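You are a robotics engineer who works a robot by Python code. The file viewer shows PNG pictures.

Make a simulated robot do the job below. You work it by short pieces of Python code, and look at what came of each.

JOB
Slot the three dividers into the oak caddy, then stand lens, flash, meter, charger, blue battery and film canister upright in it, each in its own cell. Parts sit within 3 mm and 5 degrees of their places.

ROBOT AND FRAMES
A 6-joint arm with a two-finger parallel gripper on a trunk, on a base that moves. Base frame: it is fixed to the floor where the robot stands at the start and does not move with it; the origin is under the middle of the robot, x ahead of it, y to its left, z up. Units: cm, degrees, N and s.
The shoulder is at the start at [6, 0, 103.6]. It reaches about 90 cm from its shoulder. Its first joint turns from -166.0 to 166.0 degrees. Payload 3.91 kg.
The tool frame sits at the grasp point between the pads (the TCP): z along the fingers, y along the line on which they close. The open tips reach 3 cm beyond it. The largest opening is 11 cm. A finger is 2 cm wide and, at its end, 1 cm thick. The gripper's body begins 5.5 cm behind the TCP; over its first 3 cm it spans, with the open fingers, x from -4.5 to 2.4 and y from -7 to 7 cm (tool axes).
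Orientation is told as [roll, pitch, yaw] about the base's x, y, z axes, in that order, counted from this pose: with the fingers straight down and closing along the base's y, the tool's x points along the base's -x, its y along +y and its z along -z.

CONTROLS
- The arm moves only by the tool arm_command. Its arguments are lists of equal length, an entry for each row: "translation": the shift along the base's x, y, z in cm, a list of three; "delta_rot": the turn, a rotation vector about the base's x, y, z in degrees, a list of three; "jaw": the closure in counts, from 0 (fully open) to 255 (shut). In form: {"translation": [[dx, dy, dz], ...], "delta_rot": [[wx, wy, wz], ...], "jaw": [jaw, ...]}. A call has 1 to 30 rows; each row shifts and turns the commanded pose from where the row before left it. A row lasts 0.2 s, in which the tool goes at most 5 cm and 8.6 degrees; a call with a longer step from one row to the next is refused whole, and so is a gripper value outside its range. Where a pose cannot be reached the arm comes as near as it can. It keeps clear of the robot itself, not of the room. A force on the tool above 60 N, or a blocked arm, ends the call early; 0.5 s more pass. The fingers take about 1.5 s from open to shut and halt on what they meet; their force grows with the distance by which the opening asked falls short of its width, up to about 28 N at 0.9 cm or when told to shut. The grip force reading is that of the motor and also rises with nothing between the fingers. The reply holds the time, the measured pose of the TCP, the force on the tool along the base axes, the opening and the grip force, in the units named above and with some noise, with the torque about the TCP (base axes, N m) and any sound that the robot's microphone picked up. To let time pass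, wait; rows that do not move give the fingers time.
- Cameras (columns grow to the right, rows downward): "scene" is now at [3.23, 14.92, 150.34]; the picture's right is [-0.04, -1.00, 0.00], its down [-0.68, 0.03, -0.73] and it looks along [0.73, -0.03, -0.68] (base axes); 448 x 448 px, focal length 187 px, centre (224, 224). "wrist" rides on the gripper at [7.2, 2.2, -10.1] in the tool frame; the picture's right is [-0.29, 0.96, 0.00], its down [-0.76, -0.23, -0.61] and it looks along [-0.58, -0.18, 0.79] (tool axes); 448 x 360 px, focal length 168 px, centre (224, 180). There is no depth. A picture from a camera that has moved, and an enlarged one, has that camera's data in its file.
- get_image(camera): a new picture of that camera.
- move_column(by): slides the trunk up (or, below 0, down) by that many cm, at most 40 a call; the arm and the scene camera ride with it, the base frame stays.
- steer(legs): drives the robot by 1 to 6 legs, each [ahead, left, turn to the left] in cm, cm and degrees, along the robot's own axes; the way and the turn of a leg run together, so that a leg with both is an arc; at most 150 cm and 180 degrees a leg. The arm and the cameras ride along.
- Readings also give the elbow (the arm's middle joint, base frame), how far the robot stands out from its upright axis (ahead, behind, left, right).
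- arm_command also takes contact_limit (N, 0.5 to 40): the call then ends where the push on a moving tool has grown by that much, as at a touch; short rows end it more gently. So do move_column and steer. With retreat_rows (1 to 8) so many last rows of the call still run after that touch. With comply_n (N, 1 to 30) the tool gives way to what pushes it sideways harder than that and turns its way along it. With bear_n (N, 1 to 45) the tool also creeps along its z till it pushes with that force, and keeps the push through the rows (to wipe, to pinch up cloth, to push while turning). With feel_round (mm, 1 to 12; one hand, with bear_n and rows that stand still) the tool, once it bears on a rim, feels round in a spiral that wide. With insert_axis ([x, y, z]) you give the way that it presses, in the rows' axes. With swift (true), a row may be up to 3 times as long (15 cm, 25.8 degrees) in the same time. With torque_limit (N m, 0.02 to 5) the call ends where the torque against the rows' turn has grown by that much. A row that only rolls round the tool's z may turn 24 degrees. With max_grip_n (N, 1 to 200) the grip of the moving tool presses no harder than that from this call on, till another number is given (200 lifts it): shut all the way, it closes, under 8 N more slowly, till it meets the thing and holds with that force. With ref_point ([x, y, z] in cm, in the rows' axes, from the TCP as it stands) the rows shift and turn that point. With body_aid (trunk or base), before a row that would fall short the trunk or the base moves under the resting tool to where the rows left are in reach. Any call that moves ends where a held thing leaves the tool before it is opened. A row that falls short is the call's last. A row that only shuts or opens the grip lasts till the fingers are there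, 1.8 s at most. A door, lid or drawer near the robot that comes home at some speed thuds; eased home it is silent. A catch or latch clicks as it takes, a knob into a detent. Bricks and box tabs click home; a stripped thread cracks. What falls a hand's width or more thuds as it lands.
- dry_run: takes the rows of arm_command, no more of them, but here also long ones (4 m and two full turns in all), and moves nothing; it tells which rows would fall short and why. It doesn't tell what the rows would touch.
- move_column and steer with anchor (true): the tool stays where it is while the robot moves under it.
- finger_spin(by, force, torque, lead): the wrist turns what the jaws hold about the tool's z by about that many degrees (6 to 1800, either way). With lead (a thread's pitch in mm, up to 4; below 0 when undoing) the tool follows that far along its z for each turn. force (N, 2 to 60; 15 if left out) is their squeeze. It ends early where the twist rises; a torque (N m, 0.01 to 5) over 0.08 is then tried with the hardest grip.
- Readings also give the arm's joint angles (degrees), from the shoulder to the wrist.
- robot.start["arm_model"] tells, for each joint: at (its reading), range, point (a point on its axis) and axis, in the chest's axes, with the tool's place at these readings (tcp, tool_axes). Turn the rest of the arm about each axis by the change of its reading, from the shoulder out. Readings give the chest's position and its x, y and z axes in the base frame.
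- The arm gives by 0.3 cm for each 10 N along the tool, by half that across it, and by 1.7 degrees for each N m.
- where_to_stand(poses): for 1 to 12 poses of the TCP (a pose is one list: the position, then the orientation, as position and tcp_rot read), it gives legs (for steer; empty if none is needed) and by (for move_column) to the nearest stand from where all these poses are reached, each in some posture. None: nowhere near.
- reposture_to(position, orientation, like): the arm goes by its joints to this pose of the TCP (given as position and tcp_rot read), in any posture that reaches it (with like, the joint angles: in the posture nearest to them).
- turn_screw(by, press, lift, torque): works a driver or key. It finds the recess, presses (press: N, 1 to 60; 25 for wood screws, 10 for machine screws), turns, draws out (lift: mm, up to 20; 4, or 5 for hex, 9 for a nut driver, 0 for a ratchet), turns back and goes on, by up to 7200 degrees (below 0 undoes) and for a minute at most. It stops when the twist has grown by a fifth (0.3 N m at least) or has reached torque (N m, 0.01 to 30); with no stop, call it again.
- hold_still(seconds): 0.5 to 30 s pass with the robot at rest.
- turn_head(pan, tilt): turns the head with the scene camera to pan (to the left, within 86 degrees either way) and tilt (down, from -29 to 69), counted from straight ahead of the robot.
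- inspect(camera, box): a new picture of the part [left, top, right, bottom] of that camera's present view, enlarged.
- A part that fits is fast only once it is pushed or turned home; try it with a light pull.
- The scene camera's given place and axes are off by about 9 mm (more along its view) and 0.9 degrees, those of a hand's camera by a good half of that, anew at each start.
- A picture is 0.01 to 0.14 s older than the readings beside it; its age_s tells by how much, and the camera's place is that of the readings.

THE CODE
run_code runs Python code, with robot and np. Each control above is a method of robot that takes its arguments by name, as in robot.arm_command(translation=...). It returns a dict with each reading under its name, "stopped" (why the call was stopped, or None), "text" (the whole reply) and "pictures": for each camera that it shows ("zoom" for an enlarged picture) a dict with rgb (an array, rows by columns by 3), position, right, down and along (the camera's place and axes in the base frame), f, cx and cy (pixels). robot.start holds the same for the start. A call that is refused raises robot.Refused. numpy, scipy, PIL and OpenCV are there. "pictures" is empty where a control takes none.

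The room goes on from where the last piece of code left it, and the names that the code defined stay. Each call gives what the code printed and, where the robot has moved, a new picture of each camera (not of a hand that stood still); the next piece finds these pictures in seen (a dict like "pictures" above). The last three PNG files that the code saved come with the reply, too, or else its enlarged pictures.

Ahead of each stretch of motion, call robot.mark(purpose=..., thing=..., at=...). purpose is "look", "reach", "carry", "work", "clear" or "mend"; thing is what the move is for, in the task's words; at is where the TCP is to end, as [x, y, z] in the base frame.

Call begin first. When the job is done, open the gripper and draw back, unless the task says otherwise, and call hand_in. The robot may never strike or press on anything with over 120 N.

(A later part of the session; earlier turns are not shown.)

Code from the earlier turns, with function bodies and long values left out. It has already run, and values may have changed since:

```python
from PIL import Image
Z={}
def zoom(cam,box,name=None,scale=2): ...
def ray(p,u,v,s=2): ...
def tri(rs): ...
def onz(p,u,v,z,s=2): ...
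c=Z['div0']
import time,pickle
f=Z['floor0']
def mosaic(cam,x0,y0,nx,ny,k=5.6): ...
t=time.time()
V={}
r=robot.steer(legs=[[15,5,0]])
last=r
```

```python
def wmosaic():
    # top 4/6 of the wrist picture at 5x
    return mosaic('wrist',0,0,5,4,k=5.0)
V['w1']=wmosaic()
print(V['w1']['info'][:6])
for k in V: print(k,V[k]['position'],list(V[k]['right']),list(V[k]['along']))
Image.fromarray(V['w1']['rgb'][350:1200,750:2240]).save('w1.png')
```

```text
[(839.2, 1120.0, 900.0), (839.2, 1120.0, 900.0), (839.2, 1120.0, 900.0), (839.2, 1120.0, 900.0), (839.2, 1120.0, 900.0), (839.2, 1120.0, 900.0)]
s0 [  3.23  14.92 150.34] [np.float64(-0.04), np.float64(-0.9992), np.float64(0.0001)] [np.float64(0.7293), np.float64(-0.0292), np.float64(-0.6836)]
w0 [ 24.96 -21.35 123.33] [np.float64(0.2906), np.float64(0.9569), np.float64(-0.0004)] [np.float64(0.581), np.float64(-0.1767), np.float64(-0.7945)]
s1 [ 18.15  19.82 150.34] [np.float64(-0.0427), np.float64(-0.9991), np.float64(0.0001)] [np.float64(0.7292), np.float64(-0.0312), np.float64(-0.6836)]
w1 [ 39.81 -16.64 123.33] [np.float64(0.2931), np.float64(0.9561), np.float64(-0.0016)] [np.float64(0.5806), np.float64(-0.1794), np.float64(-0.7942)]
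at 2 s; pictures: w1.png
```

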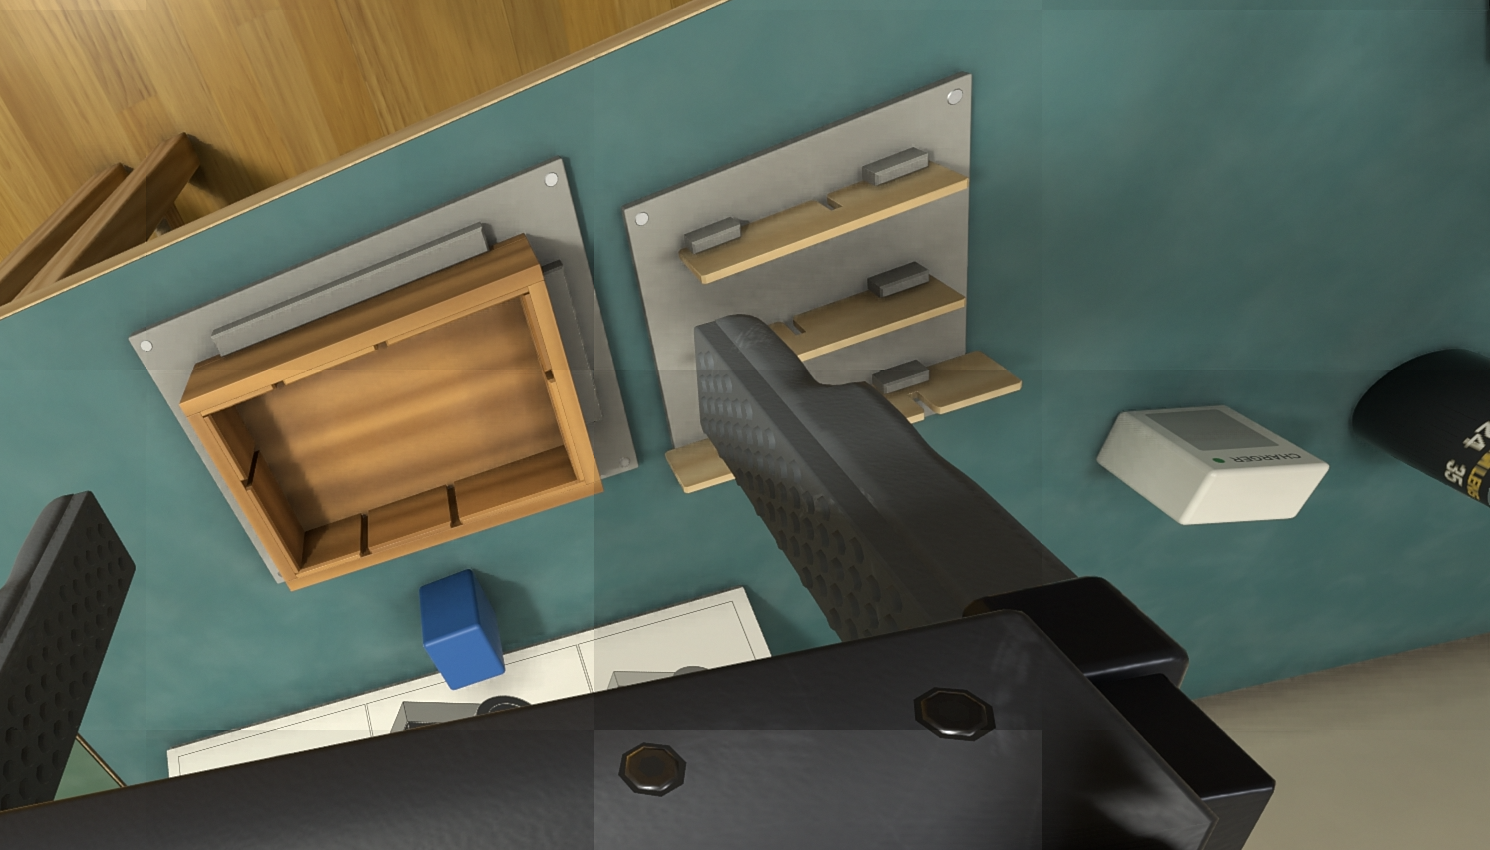

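```python
from scipy.spatial.transform import Rotation as Rot
from scipy.optimize import least_squares
from PIL import ImageDraw
PAR={};PRI={}
def addp(n,v,s=None):
    PAR[n]=float(v)
    if s is not None: PRI[n]=(float(v),s)
    elif n in PRI: del PRI[n]
for c,st,sr in (('scene',0.6,0.6),('wrist',0.35,0.35)):
    for a in 'xyz': addp(f'{c}_t{a}',0,st*(1.5 if a=='z' else 1)); addp(f'{c}_r{a}',0,sr)
def givenR(v):
    if '_R' not in v:
        R=np.array([v['right'],v['down'],v['along']]).T
        U,_,Vt=np.linalg.svd(R); v['_R']=U@Vt
    return v['_R']
def campose(v,P):
    c=v['cam'];R=givenR(v)
    return np.array(v['position'])+R@np.array([P[c+'_tx'],P[c+'_ty'],P[c+'_tz']]), R@Rot.from_rotvec(np.radians([P[c+'_rx'],P[c+'_ry'],P[c+'_rz']])).as_matrix()
def proj(v,X,P=None,cp=None):
    if isinstance(v,str): v=V[v]
    o,R=cp if cp is not None else campose(v,P or PAR)
    q=(np.asarray(X,float)-o)@R
    return np.stack([v['cx']+v['f']*q[...,0]/q[...,2],v['cy']+v['f']*q[...,1]/q[...,2]],-1)
def cray(v,u,w):
    if isinstance(v,str): v=V[v]
    o,R=campose(v,PAR); d=R@np.array([(u-v['cx'])/v['f'],(w-v['cy'])/v['f'],1]); return o,d/np.linalg.norm(d)
def cz(v,u,w,z):
    o,d=cray(v,u,w); return o+d*(z-o[2])/d[2]
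PTS={}   # name -> function(P)
def freept(n,X,zname=None):
    addp(n+'.x',X[0]);addp(n+'.y',X[1])
    zn=zname or n+'.z'
    if zn not in PAR: addp(zn,X[2])
    PTS[n]=lambda P,n=n,zn=zn:np.array([P[n+'.x'],P[n+'.y'],P[zn]])
OBS={}  # (view,name)->(u,v,sig)
EDG={}  # (view,a,b)->(pts,sig)
def obs(view,d,off=(0,0),s=1,sig=1.0):
    for n,(u,w) in d.items(): OBS[(view,n)]=(u/s+off[0],w/s+off[1],sig)
def resid(P,O,E):
    cps={};pc={}
    def cp(k):
        if k not in cps: cps[k]=campose(V[k],P)
        return cps[k]
    def pt(n):
        if n not in pc: pc[n]=PTS[n](P)
        return pc[n]
    out=[]
    for (k,n),(u,w,s) in O.items(): out.append((proj(V[k],pt(n),cp=cp(k))-(u,w))/s)
    for (k,a,b),(pts,s) in E.items():
        A,B=proj(V[k],np.array([pt(a),pt(b)]),cp=cp(k)); t=(B-A)/np.linalg.norm(B-A)
        out.append((pts-A)@np.array([-t[1],t[0]])/s)
    return out
def solve(names=None,O=None,E=None,show=True):
    O=OBS if O is None else O; E=EDG if E is None else E
    names=names or list(PAR)
    def fun(x):
        P=dict(PAR);P.update(zip(names,x))
        r=np.concatenate(resid(P,O,E))
        r=np.sign(r)*np.sqrt(2*2.25*(np.sqrt(1+r*r/2.25)-1))
        return np.concatenate([r,[(P[n]-PRI[n][0])/PRI[n][1] if n in PRI else (P[n]-PAR[n])/30 for n in names]])
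    s=least_squares(fun,[PAR[n] for n in names],method='lm')
    PAR.update(zip(names,map(float,s.x)))
    sd=dict(zip(names,np.sqrt(np.diag(np.linalg.pinv(s.jac.T@s.jac)))))
    if show: print('rms',np.sqrt(np.mean(s.fun**2)).round(3))
    return sd
obs('s0',dict(cnl=(1246,616),cnr=(1463,592),cfl=(1194,503),cfr=(1390,482),snl=(1222,675),snr=(1477,643),sfl=(1159,527),rnl=(1000,666),rnr=(1166,646),
  q1=(634,495),q2=(245,578),q3=(586,583),q4=(334,724),q5=(293,676),q6=(258,772),q7=(150,787),TL=(1057,125),TR=(1486,96),BL=(1070,445),BR=(1472,405)))
obs('s1',dict(cnl=(1439,733),cnr=(1680,697),cfl=(1361,583),cfr=(1579,556),snl=(1404,794),snr=(1692,751),sfl=(1315,603),rnl=(1148,784),rnr=(1337,757),
  q1=(722,563),q2=(282,669),q3=(670,676),q4=(383,862),q5=(338,797),q6=(295,928),q7=(166,945),TL=(1197,148),TR=(1673,111),BL=(1206,499),BR=(1648,449)))
obs('w1',dict(cnl=(542,278),cnr=(180,405),cfl=(602,491),cfr=(292,591),snl=(551,179),snr=(146,345),sfl=(625,462),rnl=(954,96),rnr=(642,218),BL=(744,588),BR=(167,750)),off=(750,350))
V['wc0']=dict(Z['wcad0'],cam='wrist')
obs('wc0',dict(snl=(673,147),snr=(160,315),sfl=(732,437),cnl=(669,266),cnr=(218,405)),s=2)
for n in sorted({n for _,n in OBS}):
    X,_=tri([cray(k,*OBS[(k,m)][:2]) for k,m in OBS if m==n])
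    freept(n,X,'zs' if n[0] in 'srq' else 'zc' if n[0]=='c' else 'zT' if n[0]=='T' else 'zB')
sd=solve()
def showp(ns,sd): print(', '.join(f'{n}={PAR[n]:.3f}±{sd.get(n,0):.3f}' for n in ns))
showp([n for n in PAR if n[:5] in('scene','wrist') or n[0]=='z'],sd)
for n in PTS: print(n,PTS[n](PAR),[ (k,(proj(k,PTS[n](PAR))-OBS[(k,m)][:2]).round(1).tolist()) for k,m in OBS if m==n])
```

```text
rms 0.633
scene_tx=0.194±0.345, scene_rx=0.071±0.147, scene_ty=-0.387±0.355, scene_ry=0.401±0.127, scene_tz=0.251±0.457, scene_rz=0.698±0.104, wrist_tx=0.035±0.307, wrist_rx=0.136±0.193, wrist_ty=-0.145±0.309, wrist_ry=0.054±0.193, wrist_tz=-0.072±0.451, wrist_rz=0.197±0.125, zB=82.270±0.463, zT=108.056±0.551, zc=87.022±0.431, zs=82.459±0.423
BL [79.42 -3.9  82.27] [('s0', [-0.4, -0.5]), ('s1', [-0.0, -0.4]), ('w1', [-0.4, -0.7])]
BR [ 83.06 -45.81  82.27] [('s0', [-0.1, -0.0]), ('s1', [0.8, 0.0]), ('w1', [0.6, 0.0])]
TL [ 94.58  -2.69 108.06] [('s0', [-0.3, 0.2]), ('s1', [0.3, -0.2])]
TR [ 98.29 -44.62 108.06] [('s0', [0.0, 0.1]), ('s1', [-0.0, -0.1])]
cfl [ 65.98 -12.09  87.02] [('s0', [0.5, 0.3]), ('s1', [0.1, -0.1]), ('w1', [0.4, 0.2])]
cfr [ 67.55 -29.75  87.02] [('s0', [-0.5, 0.5]), ('s1', [0.0, -0.2]), ('w1', [-0.3, 0.1])]
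cnl [ 53.58 -13.06  87.02] [('s0', [0.4, -0.0]), ('s1', [-3.4, -3.0]), ('w1', [-0.7, -10.8]), ('wc0', [-0.5, 1.5])]
cnr [ 55.02 -30.76  87.02] [('s0', [-0.1, -0.4]), ('s1', [0.6, 0.4]), ('w1', [0.9, -0.0]), ('wc0', [-0.7, 0.2])]
q1 [74.53 37.68 82.46] [('s0', [0.2, 0.0]), ('s1', [-0.2, -0.0])]
q2 [66.19 69.74 82.46] [('s0', [-0.3, -0.3]), ('s1', [0.2, 0.2])]
q3 [63.88 40.26 82.46] [('s0', [-0.3, 0.3]), ('s1', [0.2, -0.2])]
q4 [50.76 56.84 82.46] [('s0', [-0.3, 0.4]), ('s1', [0.2, -0.3])]
q5 [55.49 61.58 82.46] [('s0', [0.8, -0.2]), ('s1', [-0.7, 0.2])]
q6 [46.86 60.9  82.46] [('s0', [0.1, 1.0]), ('s1', [-0.1, -0.7])]
q7 [46.21 68.37 82.46] [('s0', [-1.3, -0.8]), ('s1', [1.0, 0.6])]
rnl [53.26  5.83 82.46] [('s0', [0.3, 0.3]), ('s1', [1.4, -0.7]), ('w1', [0.8, -0.1])]
rnr [54.44 -7.69 82.46] [('s0', [-0.3, 0.6]), ('s1', [-0.1, 0.0]), ('w1', [-0.2, 0.2])]
sfl [ 67.65 -10.04  82.46] [('s0', [-0.6, 0.1]), ('s1', [-0.3, -0.1]), ('w1', [-0.2, -0.4]), ('wc0', [-0.7, 0.5])]
snl [ 51.46 -11.45  82.46] [('s0', [-0.4, -0.1]), ('s1', [0.5, 0.2]), ('w1', [0.6, -0.0]), ('wc0', [-0.8, 0.1])]
snr [ 53.33 -32.79  82.46] [('s0', [-0.2, 0.5]), ('s1', [0.2, 1.4]), ('w1', [0.6, 0.7]), ('wc0', [-0.5, 0.5])]
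at 2 s; pictures: none, as the robot has not moved
```

```python
del OBS[('s1','cnl')],OBS[('w1','cnl')]
sd=solve(); showp([n for n in PAR if n[:5] in('scene','wrist') or n[0]=='z'],sd)
for n,a,b in [('L0',(1089,597),(1022,383)),('L1',(1297,574),(686,490)),('A0',(1142,654),(966,300)),('B0',(1163,721),(969,182)),('B1',(1318,704),(703,280))]:
    print(n,tri([cray('s1',*a),cray('w1',b[0]+750,b[1]+350)]))
R0=np.diag([-1.,1,-1])
RM=R0.T@givenR(V['w0']); TM=np.array([7.2,2.2,-10.1])
def toolpose(v):
    R=givenR(v)@RM.T; return np.array(v['position'])-R@TM,R
def rpy(R): return Rot.from_matrix(R@R0.T).as_euler('xyz',degrees=True)
def Ryaw(y): return Rot.from_euler('z',y,degrees=True).as_matrix()@R0
def now():
    return toolpose(robot.inspect(camera='wrist',box=[0,0,448,360])['pictures']['zoom'])
LOG=[]
def jawfor(w): return int(round(np.clip(255*(1-w/11.0),0,255)))
JAW=0
def plan(way,yaw=None,jaw=None,vmax=4.0,wmax=8.0,rad=4.0,yspan=(0,1),jspan=(0,0.7),nmin=2):
    """rows through the points in way, corners rounded; yaw = unwrapped end yaw; levels the tool on the way"""
    p0,R=now(); e=rpy(R); y0=e[2]; yaw=y0 if yaw is None else yaw
    W=[p0]+[np.array(w,float) for w in way]; D=[W[0]]
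    for i in range(1,len(W)-1):
        a,b,c=W[i-1],W[i],W[i+1]; la,lc=np.linalg.norm(a-b),np.linalg.norm(c-b)
        A=b+(a-b)/la*min(rad,la/2); C=b+(c-b)/lc*min(rad,lc/2)
        D+=[(1-t)**2*A+2*t*(1-t)*b+t*t*C for t in np.linspace(0,1,12)]
    D=np.array(D+[W[-1]]); s=np.r_[0,np.cumsum(np.linalg.norm(np.diff(D,axis=0),axis=1)+1e-9)]; s/=s[-1]
    u=np.linspace(0,1,600); X=np.stack([np.interp(u,s,D[:,k]) for k in range(3)],1)
    ramp=lambda sp:np.clip((u-sp[0])/(sp[1]-sp[0]),0,1)
    Y=y0+(yaw-y0)*ramp(yspan); J=JAW+((JAW if jaw is None else jaw)-JAW)*ramp(jspan)
    c=np.r_[0,np.cumsum(np.maximum(np.linalg.norm(np.diff(X,axis=0),axis=1)/vmax,np.abs(np.diff(Y))/wmax)+1e-9)]
    n=nmin
    while True:
        w=np.array([min(1,(i+1)/2.5,(n-i)/2.5) for i in range(n)])
        if c[-1]*w.max()/w.sum()<=1: break
        n+=1
    ck=np.r_[0,np.cumsum(w)]/w.sum()*c[-1]
    Xk=np.stack([np.interp(ck,c,X[:,k]) for k in range(3)],1); Yk=np.interp(ck,c,Y); Jk=np.interp(ck,c,J); g=1-ck/c[-1]
    Rk=[Rot.from_euler('xyz',[e[0]*g[i],e[1]*g[i],Yk[i]],degrees=True) for i in range(n+1)]
    return dict(translation=np.diff(Xk,axis=0).tolist(),delta_rot=[(Rk[i+1]*Rk[i].inv()).as_rotvec(degrees=True).tolist() for i in range(n)],jaw=[int(round(j)) for j in Jk[1:]])
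def run(rows,**kw):
    global JAW,last
    r=robot.arm_command(**rows,**kw); last=r; JAW=rows['jaw'][-1]
    p,R=now(); LOG.append((p,R,np.array(r['position']),np.array(r['tcp_rot'])))
    print(len(rows['jaw']),'rows; t',r['time'],'stopped',r['stopped'],'| pos',p,rpy(R),'| read',r['position'],r['tcp_rot'],'F',r['force'],'T',r['ft_torque'],'open',r['opening'],'grip',r['grip_force'])
    for l in r['text'].split('\n'):
        if l.split(':')[0] not in robot.start: print('   ',l)
    return r
rows=plan([[66.5,0.5,98]],yaw=-85,jaw=jawfor(3.2))
print(np.array(rows['translation']),np.array(rows['delta_rot']),rows['jaw'])
print(robot.dry_run(**rows)['text'])
Image.new('RGB',(8,8)).save('x.png')
```

```text
rms 0.378
scene_tx=0.257±0.348, scene_rx=0.075±0.147, scene_ty=-0.286±0.355, scene_ry=0.363±0.128, scene_tz=0.185±0.458, scene_rz=0.680±0.104, wrist_tx=0.063±0.308, wrist_rx=0.251±0.195, wrist_ty=-0.115±0.309, wrist_ry=-0.012±0.202, wrist_tz=-0.070±0.451, wrist_rz=0.142±0.126, zB=82.192±0.464, zT=108.047±0.551, zc=86.970±0.433, zs=82.409±0.424
L0 (array([66.53,  8.42, 85.86]), [0.07, 0.07])
L1 (array([67.59, -7.82, 86.29]), [0.04, 0.04])
A0 (array([61.19,  5.29, 85.95]), [0.06, 0.06])
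B0 (array([55.71,  4.79, 86.01]), [0.06, 0.06])
B1 (array([56.51, -6.18, 86.05]), [0.07, 0.07])
[[ 0.68  0.68 -0.53]
 [ 1.37  1.36 -1.07]
 [ 1.71  1.7  -1.34]
 [ 1.71  1.7  -1.34]
 [ 1.71  1.7  -1.34]
 [ 1.71  1.7  -1.34]
 [ 1.71  1.7  -1.34]
 [ 1.71  1.7  -1.34]
 [ 1.71  1.7  -1.34]
 [ 1.71  1.7  -1.34]
 [ 1.71  1.7  -1.34]
 [ 1.37  1.36 -1.07]
 [ 0.68  0.68 -0.53]] [[ 0.    0.   -2.98]
 [ 0.01 -0.   -5.95]
 [ 0.01 -0.   -7.44]
 [ 0.01 -0.   -7.44]
 [ 0.01 -0.   -7.44]
 [ 0.01 -0.   -7.44]
 [ 0.01 -0.   -7.44]
 [ 0.   -0.   -7.44]
 [ 0.   -0.01 -7.44]
 [ 0.   -0.01 -7.44]
 [ 0.   -0.01 -7.44]
 [ 0.   -0.01 -5.95]
 [ 0.   -0.   -2.98]] [9, 27, 50, 73, 95, 118, 141, 163, 181, 181, 181, 181, 181]
every row is in reach
at 2 s; pictures: scene, wrist, x.png
```

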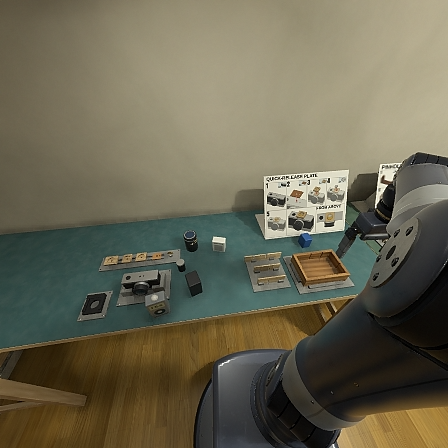

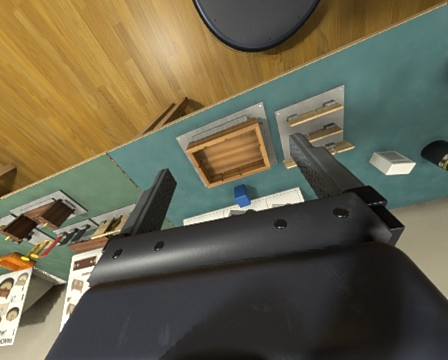

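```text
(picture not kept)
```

```python
robot.mark(purpose='reach',thing='long divider',at=[67,0.6,87.3])
run(plan([[67,0.6,97]],yaw=-85.5,jaw=jawfor(3.2)))
V['w2']=wmosaic(); V['s2']=mosaic('scene',210,150,2,2)
print(V['s2']['position'])
Image.fromarray(V['w2']['rgb'][0:1200,400:2000]).save('w2.png')
Image.fromarray(V['s2']['rgb']).save('s2.png')
```

```text
13 rows; t 5.4 stopped None | pos [66.97  0.49 97.2 ] [  0.16  -0.23 -85.7 ] | read [67.04, 0.56, 97.09] [0.1, -0.2, -85.8] F [-0.4, -0.3, 0.6] T [-0.02, 0.04, 0.01] open 3.13 grip 0.0
    joints allow a turn about the tool's z of: [90.0, -250.0]
[ 18.23  19.86 150.34]
at 5 s; pictures: scene, wrist, w2.png, s2.png
```

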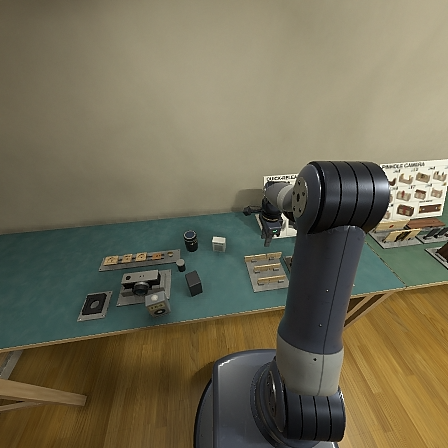

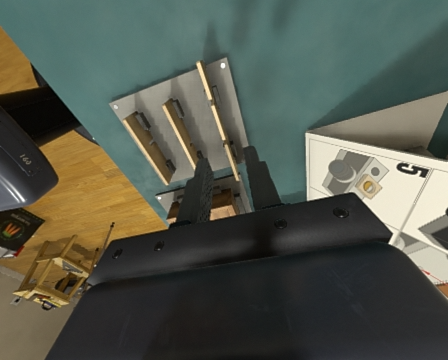

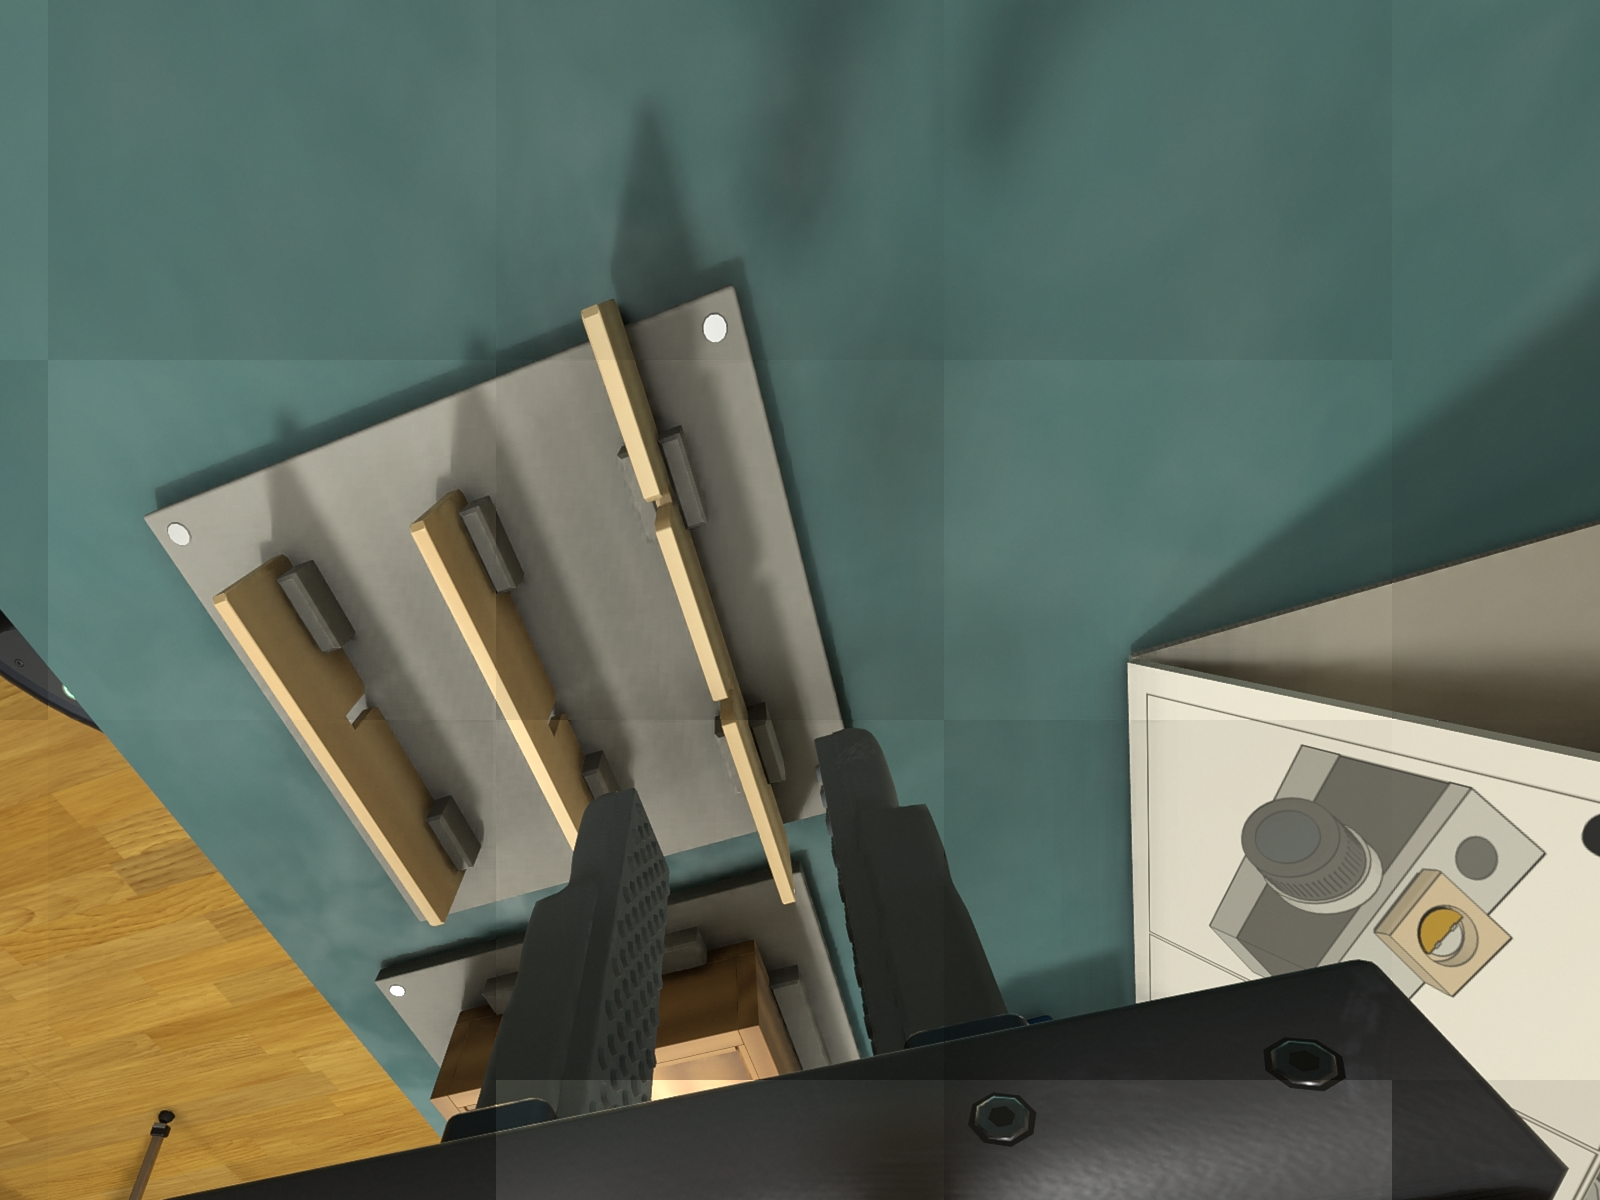

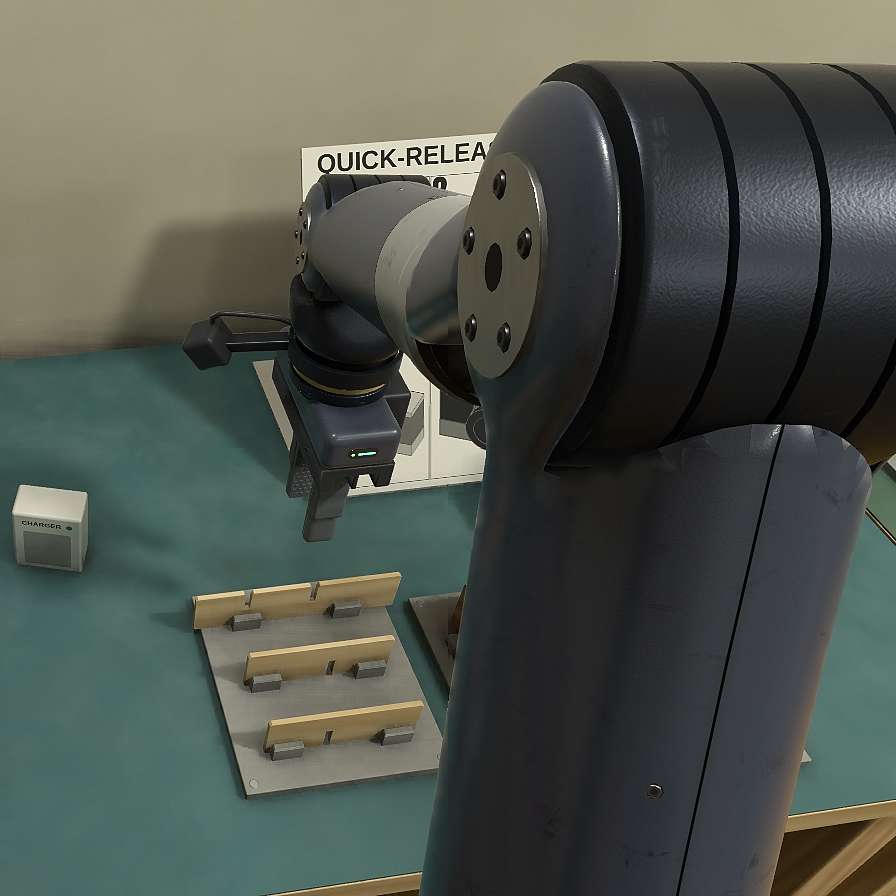

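```python
from scipy.ndimage import map_coordinates, gaussian_filter1d
obs('w2',dict(rnl=(179,534),snl=(397,991),cfl=(760,1024),cnl=(430,1099),BL=(1128,661)),off=(400,0))
sd=solve(); CAMP=[n for n in PAR if n[:5] in('scene','wrist')]; showp(CAMP+['zs','zc'],sd)
def box(n,c,yaw,a,b,zt,zb,yawname=None):
    """a: size along its x, b: along its y; corners n:[n/f][l/r][t/b]"""
    addp(n+'.x',c[0]);addp(n+'.y',c[1]);addp(n+'.a',a);addp(n+'.b',b)
    yn=yawname or n+'.yaw'
    if yn not in PAR: addp(yn,yaw)
    zs=[]
    for z,t in ((zt,'.zt'),(zb,'.zb')):
        if isinstance(z,str): zs.append(z)
        else: addp(n+t,z); zs.append(n+t)
    BOX[n]=(yn,zs[0],zs[1])
    for i,sx in (('n',-1),('f',1)):
        for j,sy in (('l',1),('r',-1)):
            for k,zn in zip('tb',zs):
                PTS[f'{n}:{i}{j}{k}']=lambda P,sx=sx,sy=sy,zn=zn: loc(P,n,sx*P[n+'.a']/2,sy*P[n+'.b']/2,P[zn])
BOX={}
def loc(P,n,x,y,z):
    t=np.radians(P[BOX[n][0]]);c,s=np.cos(t),np.sin(t)
    return np.array([P[n+'.x']+c*x-s*y,P[n+'.y']+s*x+c*y,z])
def findedge(view,a,b,R=4,t0=0.08,t1=0.92,n=14,sig=1.0,store=True,thr=3):
    img=V[view]['rgb']; A3,B3=PTS[a](PAR),PTS[b](PAR)
    A,B=proj(view,np.array([A3,B3])); t=(B-A)/np.linalg.norm(B-A); nn=np.array([-t[1],t[0]])
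    ss=np.arange(-R-3,R+3.01,0.25); pts=[]
    ts=np.linspace(t0,t1,n) if np.isscalar(t0) else np.concatenate([np.linspace(p,q,max(3,n//len(t0))) for p,q in t0])
    for f in ts:
        c=proj(view,A3+(B3-A3)*f)
        if not(8<c[0]<img.shape[1]-8 and 8<c[1]<img.shape[0]-8): continue
        G=c[None,None]+ss[:,None,None]*nn+np.arange(-3,4)[None,:,None]*t
        pr=np.stack([map_coordinates(img[...,k],[G[...,1]-0.5,G[...,0]-0.5],order=1,output=float,mode='nearest').mean(1) for k in range(3)],1)
        g=np.linalg.norm(gaussian_filter1d(pr,3,axis=0,order=1),axis=1)*4
        m=np.abs(ss)<=R; i=np.argmax(g*m)
        if g[i]<thr or g[i]<g[i-1] or g[i]<g[i+1]: continue
        pts.append(c+nn*(ss[i]+0.25*0.5*(g[i-1]-g[i+1])/(g[i-1]-2*g[i]+g[i+1]-1e-9)))
    if len(pts)>=3 and store: EDG[(view,a,b)]=(np.array(pts),sig)
    return pts
def overlay(view,name,crop=None,s=1,segs=None,pts=(),edges=True):
    img=V[view]['rgb']; x0,y0,x1,y1=crop or (0,0,img.shape[1],img.shape[0])
    im=Image.fromarray(img).crop((x0,y0,x1,y1)).resize((int((x1-x0)*s),int((y1-y0)*s)),Image.BICUBIC); d=ImageDraw.Draw(im)
    T=lambda q:tuple((np.array(q)-(x0,y0))*s-0.5)
    g=lambda a:PTS[a](PAR) if isinstance(a,str) else np.array(a,float)
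    for a,b in (segs or []): d.line([T(proj(view,g(a))),T(proj(view,g(b)))],fill=(255,0,0))
    if edges:
        for (k,a,b),(P,_) in EDG.items():
            if k==view:
                for q in P: u,w=T(q); d.ellipse([u-1,w-1,u+1,w+1],fill=(0,255,255))
    for a in pts:
        u,w=T(proj(view,g(a))); d.ellipse([u-2,w-2,u+2,w+2],fill=(255,0,255))
    im.save(name+'.png')
def bsegs(n,which='tbv'):
    S=[]
    for k in 'tb':
        if k in which: S+=[(f'{n}:{p}{k}',f'{n}:{q}{k}') for p,q in (('nl','nr'),('nr','fr'),('fr','fl'),('fl','nl'))]
    if 'v' in which: S+=[(f'{n}:{p}t',f'{n}:{p}b') for p in ('nl','nr','fr','fl')]
    return S
zp=PAR['zs']-0.05
print([cz('w2',u+400,w,zp) for u,w in ((144,517),(734,287))],[cz('w1',u+750,w+350,zp) for u,w in ((971,74),(623,210),(562,159),(129,339),(638,466),(278,583))])
for n in ('cnl','cnr','cfl','cfr'): print(n,PTS[n](PAR))
for n,a,b in [('L0',(590,316),(1021,383)),('L1',(788,903),(686,490)),('A0',(419,528),(964,301)),('B0',(220,601),(967,183)),('B1',(437,924),(704,279))]:
    print(n,tri([cray('w2',a[0]+400,a[1]),cray('w1',b[0]+750,b[1]+350)]))
```

```text
rms 0.421
scene_tx=0.468±0.188, scene_rx=-0.008±0.129, scene_ty=-0.234±0.316, scene_ry=0.283±0.106, scene_tz=-0.241±0.285, scene_rz=0.782±0.088, wrist_tx=-0.239±0.105, wrist_rx=0.358±0.137, wrist_ty=-0.333±0.234, wrist_ry=0.170±0.127, wrist_tz=-0.358±0.308, wrist_rz=0.264±0.088, zs=82.604±0.382, zc=87.163±0.384
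[array([52.05,  6.4 , 82.55]), array([68.9 ,  7.82, 82.55])] [array([52.06,  6.4 , 82.55]), array([53.29, -8.52, 82.55]), array([ 50.24, -10.89,  82.55]), array([ 52.2 , -33.48,  82.55]), array([67.62, -9.4 , 82.55]), array([ 69.57, -31.98,  82.55])]
cnl [ 52.91 -13.1   87.16]
cnr [ 54.45 -30.76  87.16]
cfl [ 65.41 -12.12  87.16]
cfr [ 66.93 -29.74  87.16]
L0 (array([65.81,  8.12, 86.3 ]), [0.04, 0.04])
L1 (array([67.21, -7.82, 86.36]), [0.02, 0.02])
A0 (array([60.62,  5.07, 86.25]), [0.01, 0.01])
B0 (array([55.16,  4.58, 86.32]), [0.0, 0.0])
B1 (array([56.06, -6.16, 86.28]), [0.01, 0.01])
at 5 s; pictures: none, as the robot has not moved
```

```python
addp('zp',82.55); addp('ztab',82.0); addp('zd',86.33); addp('zfl',83.3)
box('RP',((52.06+68.9)/2+0.62,(6.4+7.82)/2-7.46),4.85,16.9,14.97,'zp','ztab')
box('CP',((50.24+69.57)/2,(-10.89-31.98)/2),4.9,17.44,22.67,'zp','ztab')
box('CO',(59.92,-21.43),4.9,12.53,17.7,'zc','zp')
box('L',(66.51,0.15),4.9,0.39,16.2,'zd','zp')
box('A',(61.07,-0.3),4.9,0.39,10.95,'zd','zp')
box('B',(55.61,-0.79),4.9,0.39,10.95,'zd','zp')
S=sum([bsegs(n,'t') for n in ('RP','CP','CO')]+[bsegs(n) for n in 'LAB'],[])
overlay('w2','o1',(520,260,1300,1140),1.6,S)
overlay('w1','o2',(850,400,1800,960),1.8,S)
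overlay('s1','o3',(1070,530,1720,820),2.6,S)
```

```text
at 5 s; pictures: o1.png, o2.png, o3.png
```

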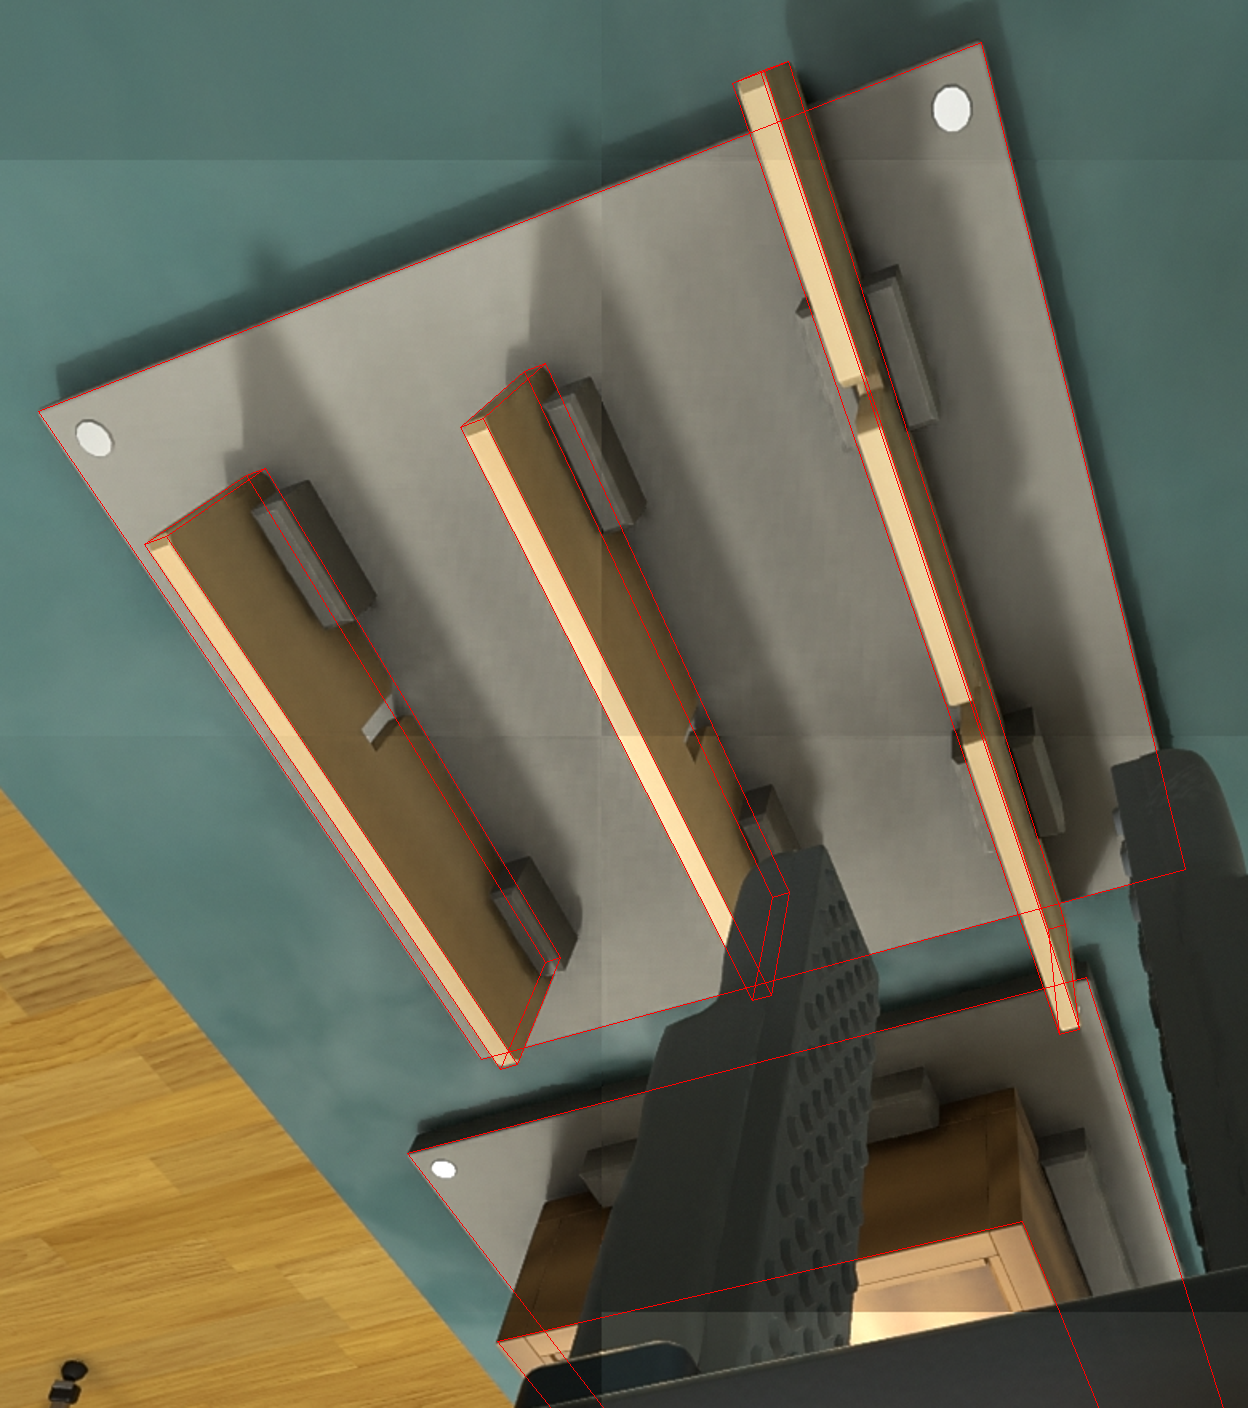

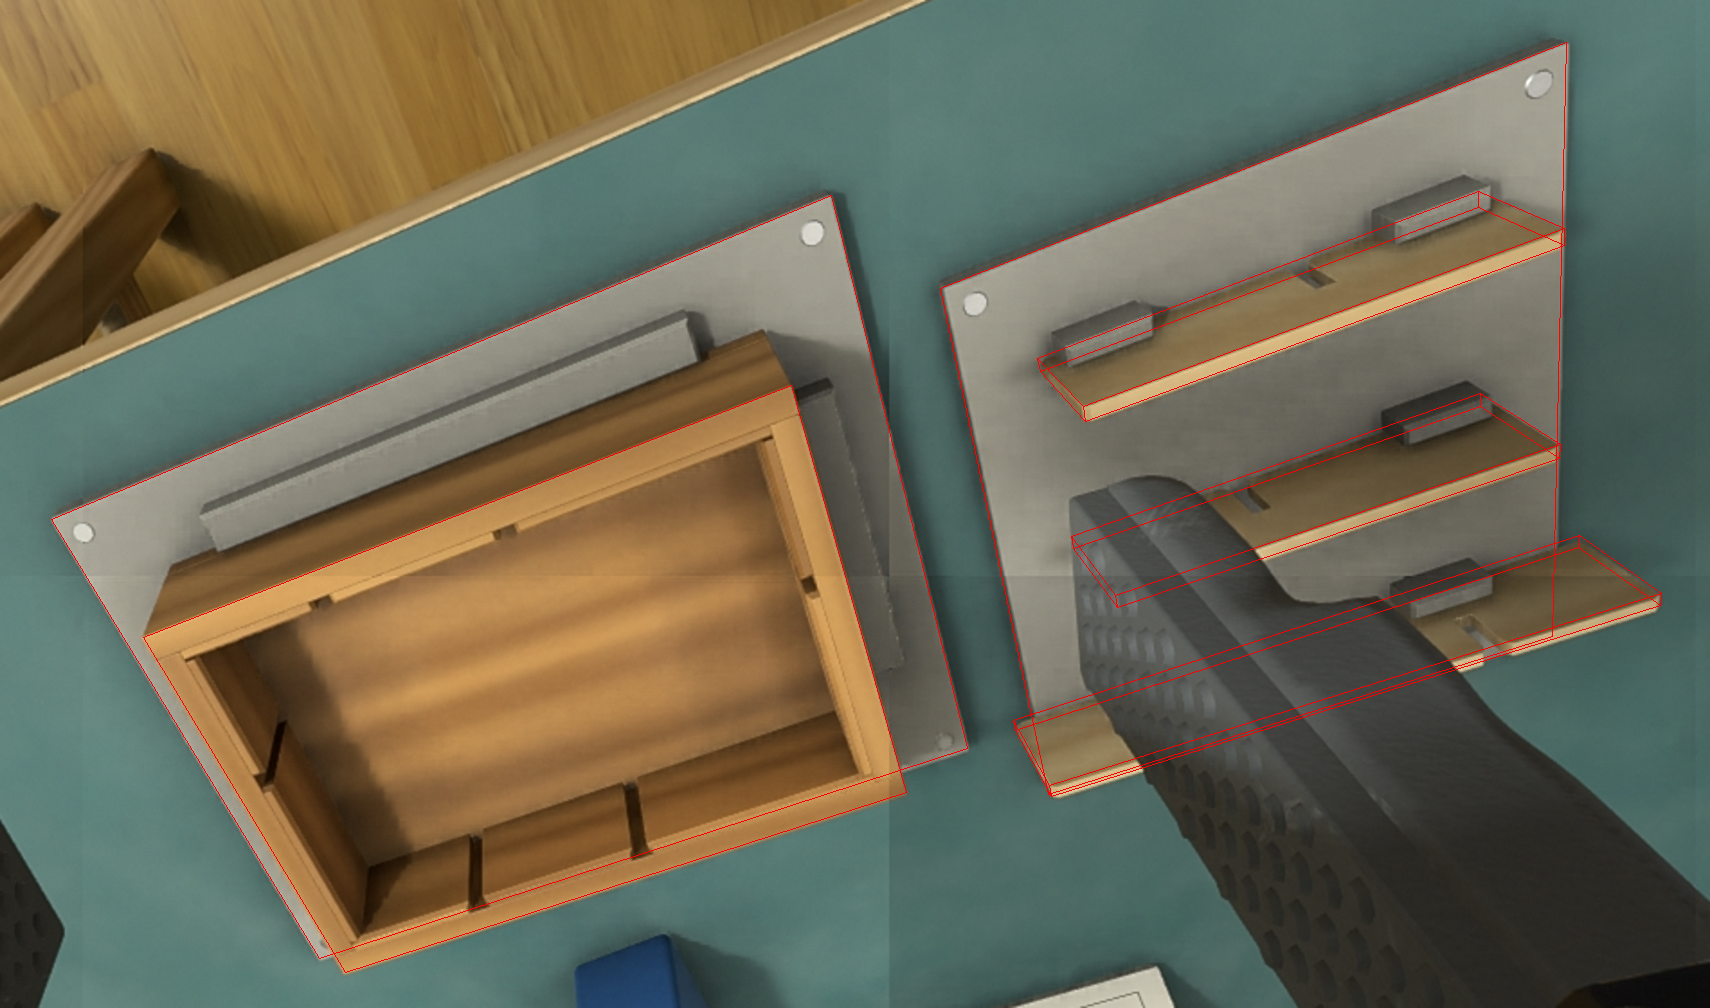

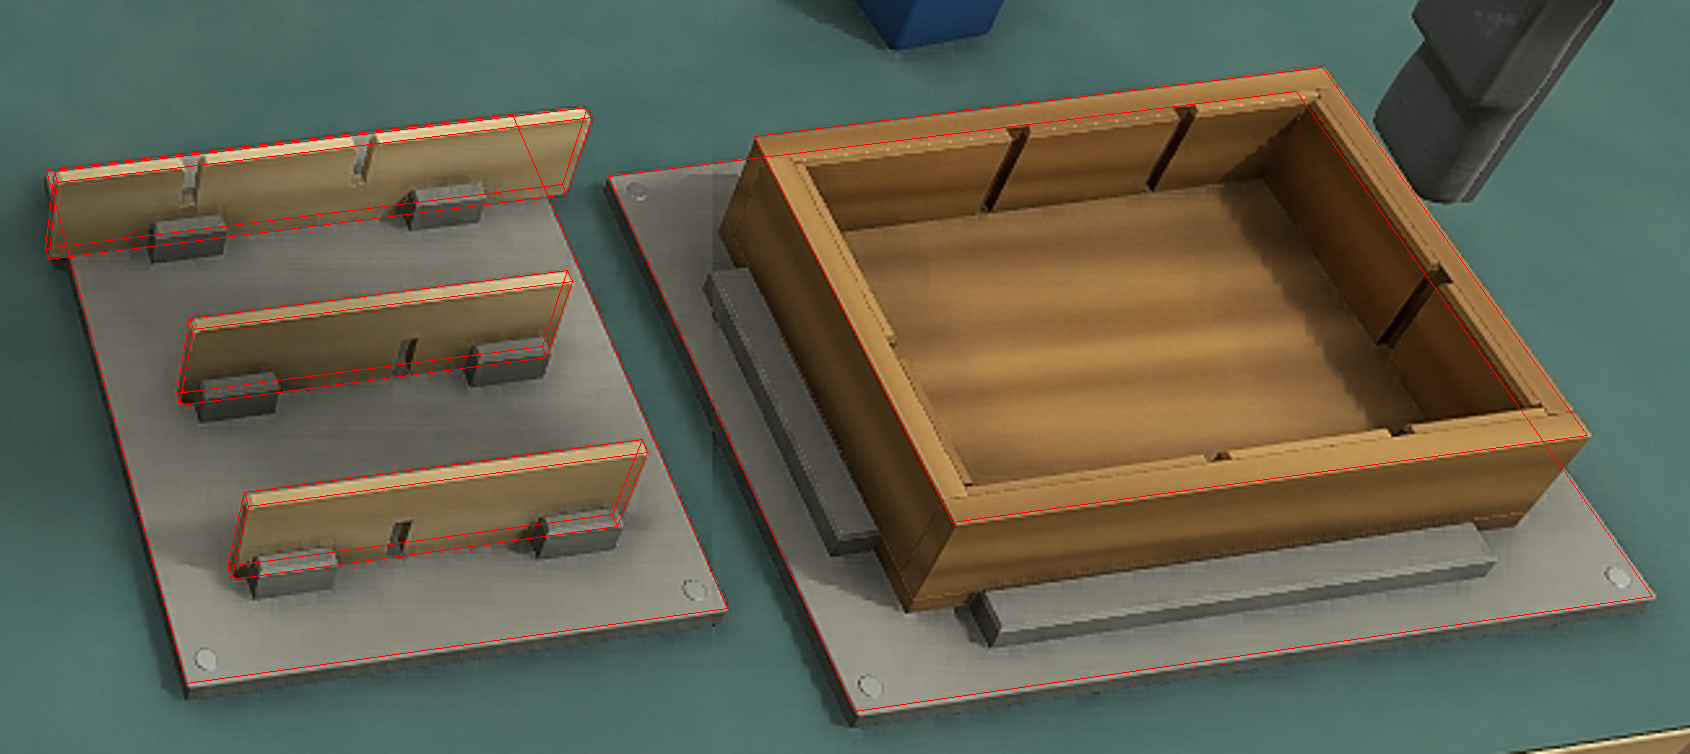

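```python
def E(view,n,p,q,**k): return findedge(view,f'{n}:{p}',f'{n}:{q}',**k)
for v in ('s0','s1','w1'):
    for p,q in (('nlt','nrt'),('nrt','frt'),('frt','flt'),('flt','nlt')): E(v,'CO',p,q,R=3,sig=1.5)
    E(v,'CP','nlt','nrt',R=3,sig=1.5); E(v,'CP','nlt','flt',R=3,sig=1.5); E(v,'RP','nlt','nrt',R=3,sig=1.5); E(v,'RP','nrt','frt',R=3,t1=0.7,sig=1.5); E(v,'RP','nlt','flt',R=3,t1=0.7,sig=1.5)
    E(v,'CP','nrt','frt',R=3,t0=0.02,t1=0.2 if v[0]=='s' else 0.9,sig=1.5)
    E(v,'B','flt','frt',R=2.5,sig=1.5)
E('w1','B','nlt','nrt',R=2.5,sig=1.5);E('w1','A','flt','frt',R=2.5,t1=0.6,sig=1.5);E('w1','L','flt','frt',R=2.5,t0=[(0.02,0.2),(0.88,0.98)],sig=1.5)
for v in('s0','s1'): E(v,'A','flt','frt',R=2.5,sig=1.5);E(v,'L','flt','frt',R=2.5,t0=[(0.02,0.2),(0.3,0.5),(0.65,0.98)],sig=1.5)
v='w2'
E(v,'RP','nlt','flt',t0=[(0.03,0.7),(0.88,0.98)],sig=1.5);E(v,'RP','nlt','nrt',t1=0.6,sig=1.5);E(v,'RP','flt','frt',t1=0.7,sig=1.5);E(v,'RP','nrt','frt',t0=[(0.1,0.3),(0.62,0.8)],sig=1.5)
E(v,'CP','nlt','flt',t0=[(0.03,0.3),(0.72,0.9)],sig=1.5);E(v,'CO','nlt','flt',t0=[(0.02,0.12),(0.72,0.97)],sig=1.5)
for e in (('nlt','nrt'),('flt','frt')):
    E(v,'B',*e,sig=1.5);E(v,'A',*e,t1=0.7,sig=1.5);E(v,'L',*e,t0=[(0.02,0.2),(0.3,0.5),(0.65,0.98)],sig=1.5)
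for n in('cnl','cnr','cfl','cfr'):
    PTS[n]=PTS['CO:'+n[1:]+'t']; del PAR[n+'.x'],PAR[n+'.y']
for n in 'LAB':
    for k in('.b','.y'): addp(n+k,PAR[n+k],0.3)
sd=solve([n for n in PAR if n not in('ztab','zfl')])
showp(CAMP+['zs','zc','zp','zd'],sd)
for b in ('RP','CP','CO','L','A','B'): showp([n for n in PAR if n.startswith(b+'.')],sd)
def toolpt(view,x,y,z):
    p,R=toolpose(V[view]); return p+R@np.array([x,y,z])
def fsegs(view,w):
    S=[]
    for sy in(-1,1):
        q=[toolpt(view,x,sy*w/2,z) for x,z in((1,-2),(1,3),(-1,3),(-1,-2))]; S+=list(zip(q[:-1],q[1:]))
    return S
overlay('w1','o1',(640,780,940,1180),3,fsegs('w1',11.0),edges=False)
overlay('w1','o2',(1400,620,1750,1020),3,fsegs('w1',11.0),edges=False)
overlay('w2','o3',(880,700,1400,1120),2.5,fsegs('w2',3.13),edges=False)
```

```text
rms 0.252
scene_tx=0.495±0.128, scene_rx=-0.095±0.087, scene_ty=-0.339±0.292, scene_ry=0.249±0.074, scene_tz=-0.261±0.265, scene_rz=0.813±0.064, wrist_tx=-0.256±0.058, wrist_rx=0.412±0.089, wrist_ty=-0.351±0.228, wrist_ry=0.163±0.069, wrist_tz=-0.318±0.299, wrist_rz=0.182±0.062, zs=82.534±0.375, zc=87.109±0.375, zp=82.480±0.375, zd=86.279±0.374
RP.x=61.057±0.035, RP.y=-0.313±0.032, RP.a=16.974±0.030, RP.b=14.970±0.026, RP.yaw=5.004±0.098
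CP.x=59.839±13.366, CP.y=-21.487±1.167, CP.a=17.478±26.833, CP.b=22.734±0.033, CP.yaw=4.988±0.112
CO.x=59.891±0.030, CO.y=-21.471±0.020, CO.a=12.580±0.024, CO.b=17.742±0.026, CO.yaw=4.922±0.099
L.x=66.521±0.044, L.y=0.150±0.300, L.a=0.393±0.015, L.b=16.200±0.300, L.yaw=4.962±0.112
A.x=61.044±0.046, A.y=-0.300±0.300, A.a=0.392±0.015, A.b=10.950±0.300, A.yaw=4.980±0.206
B.x=55.575±0.047, B.y=-0.790±0.300, B.a=0.396±0.015, B.b=10.950±0.300, B.yaw=4.963±0.165
at 5 s; pictures: o1.png, o2.png, o3.png
```

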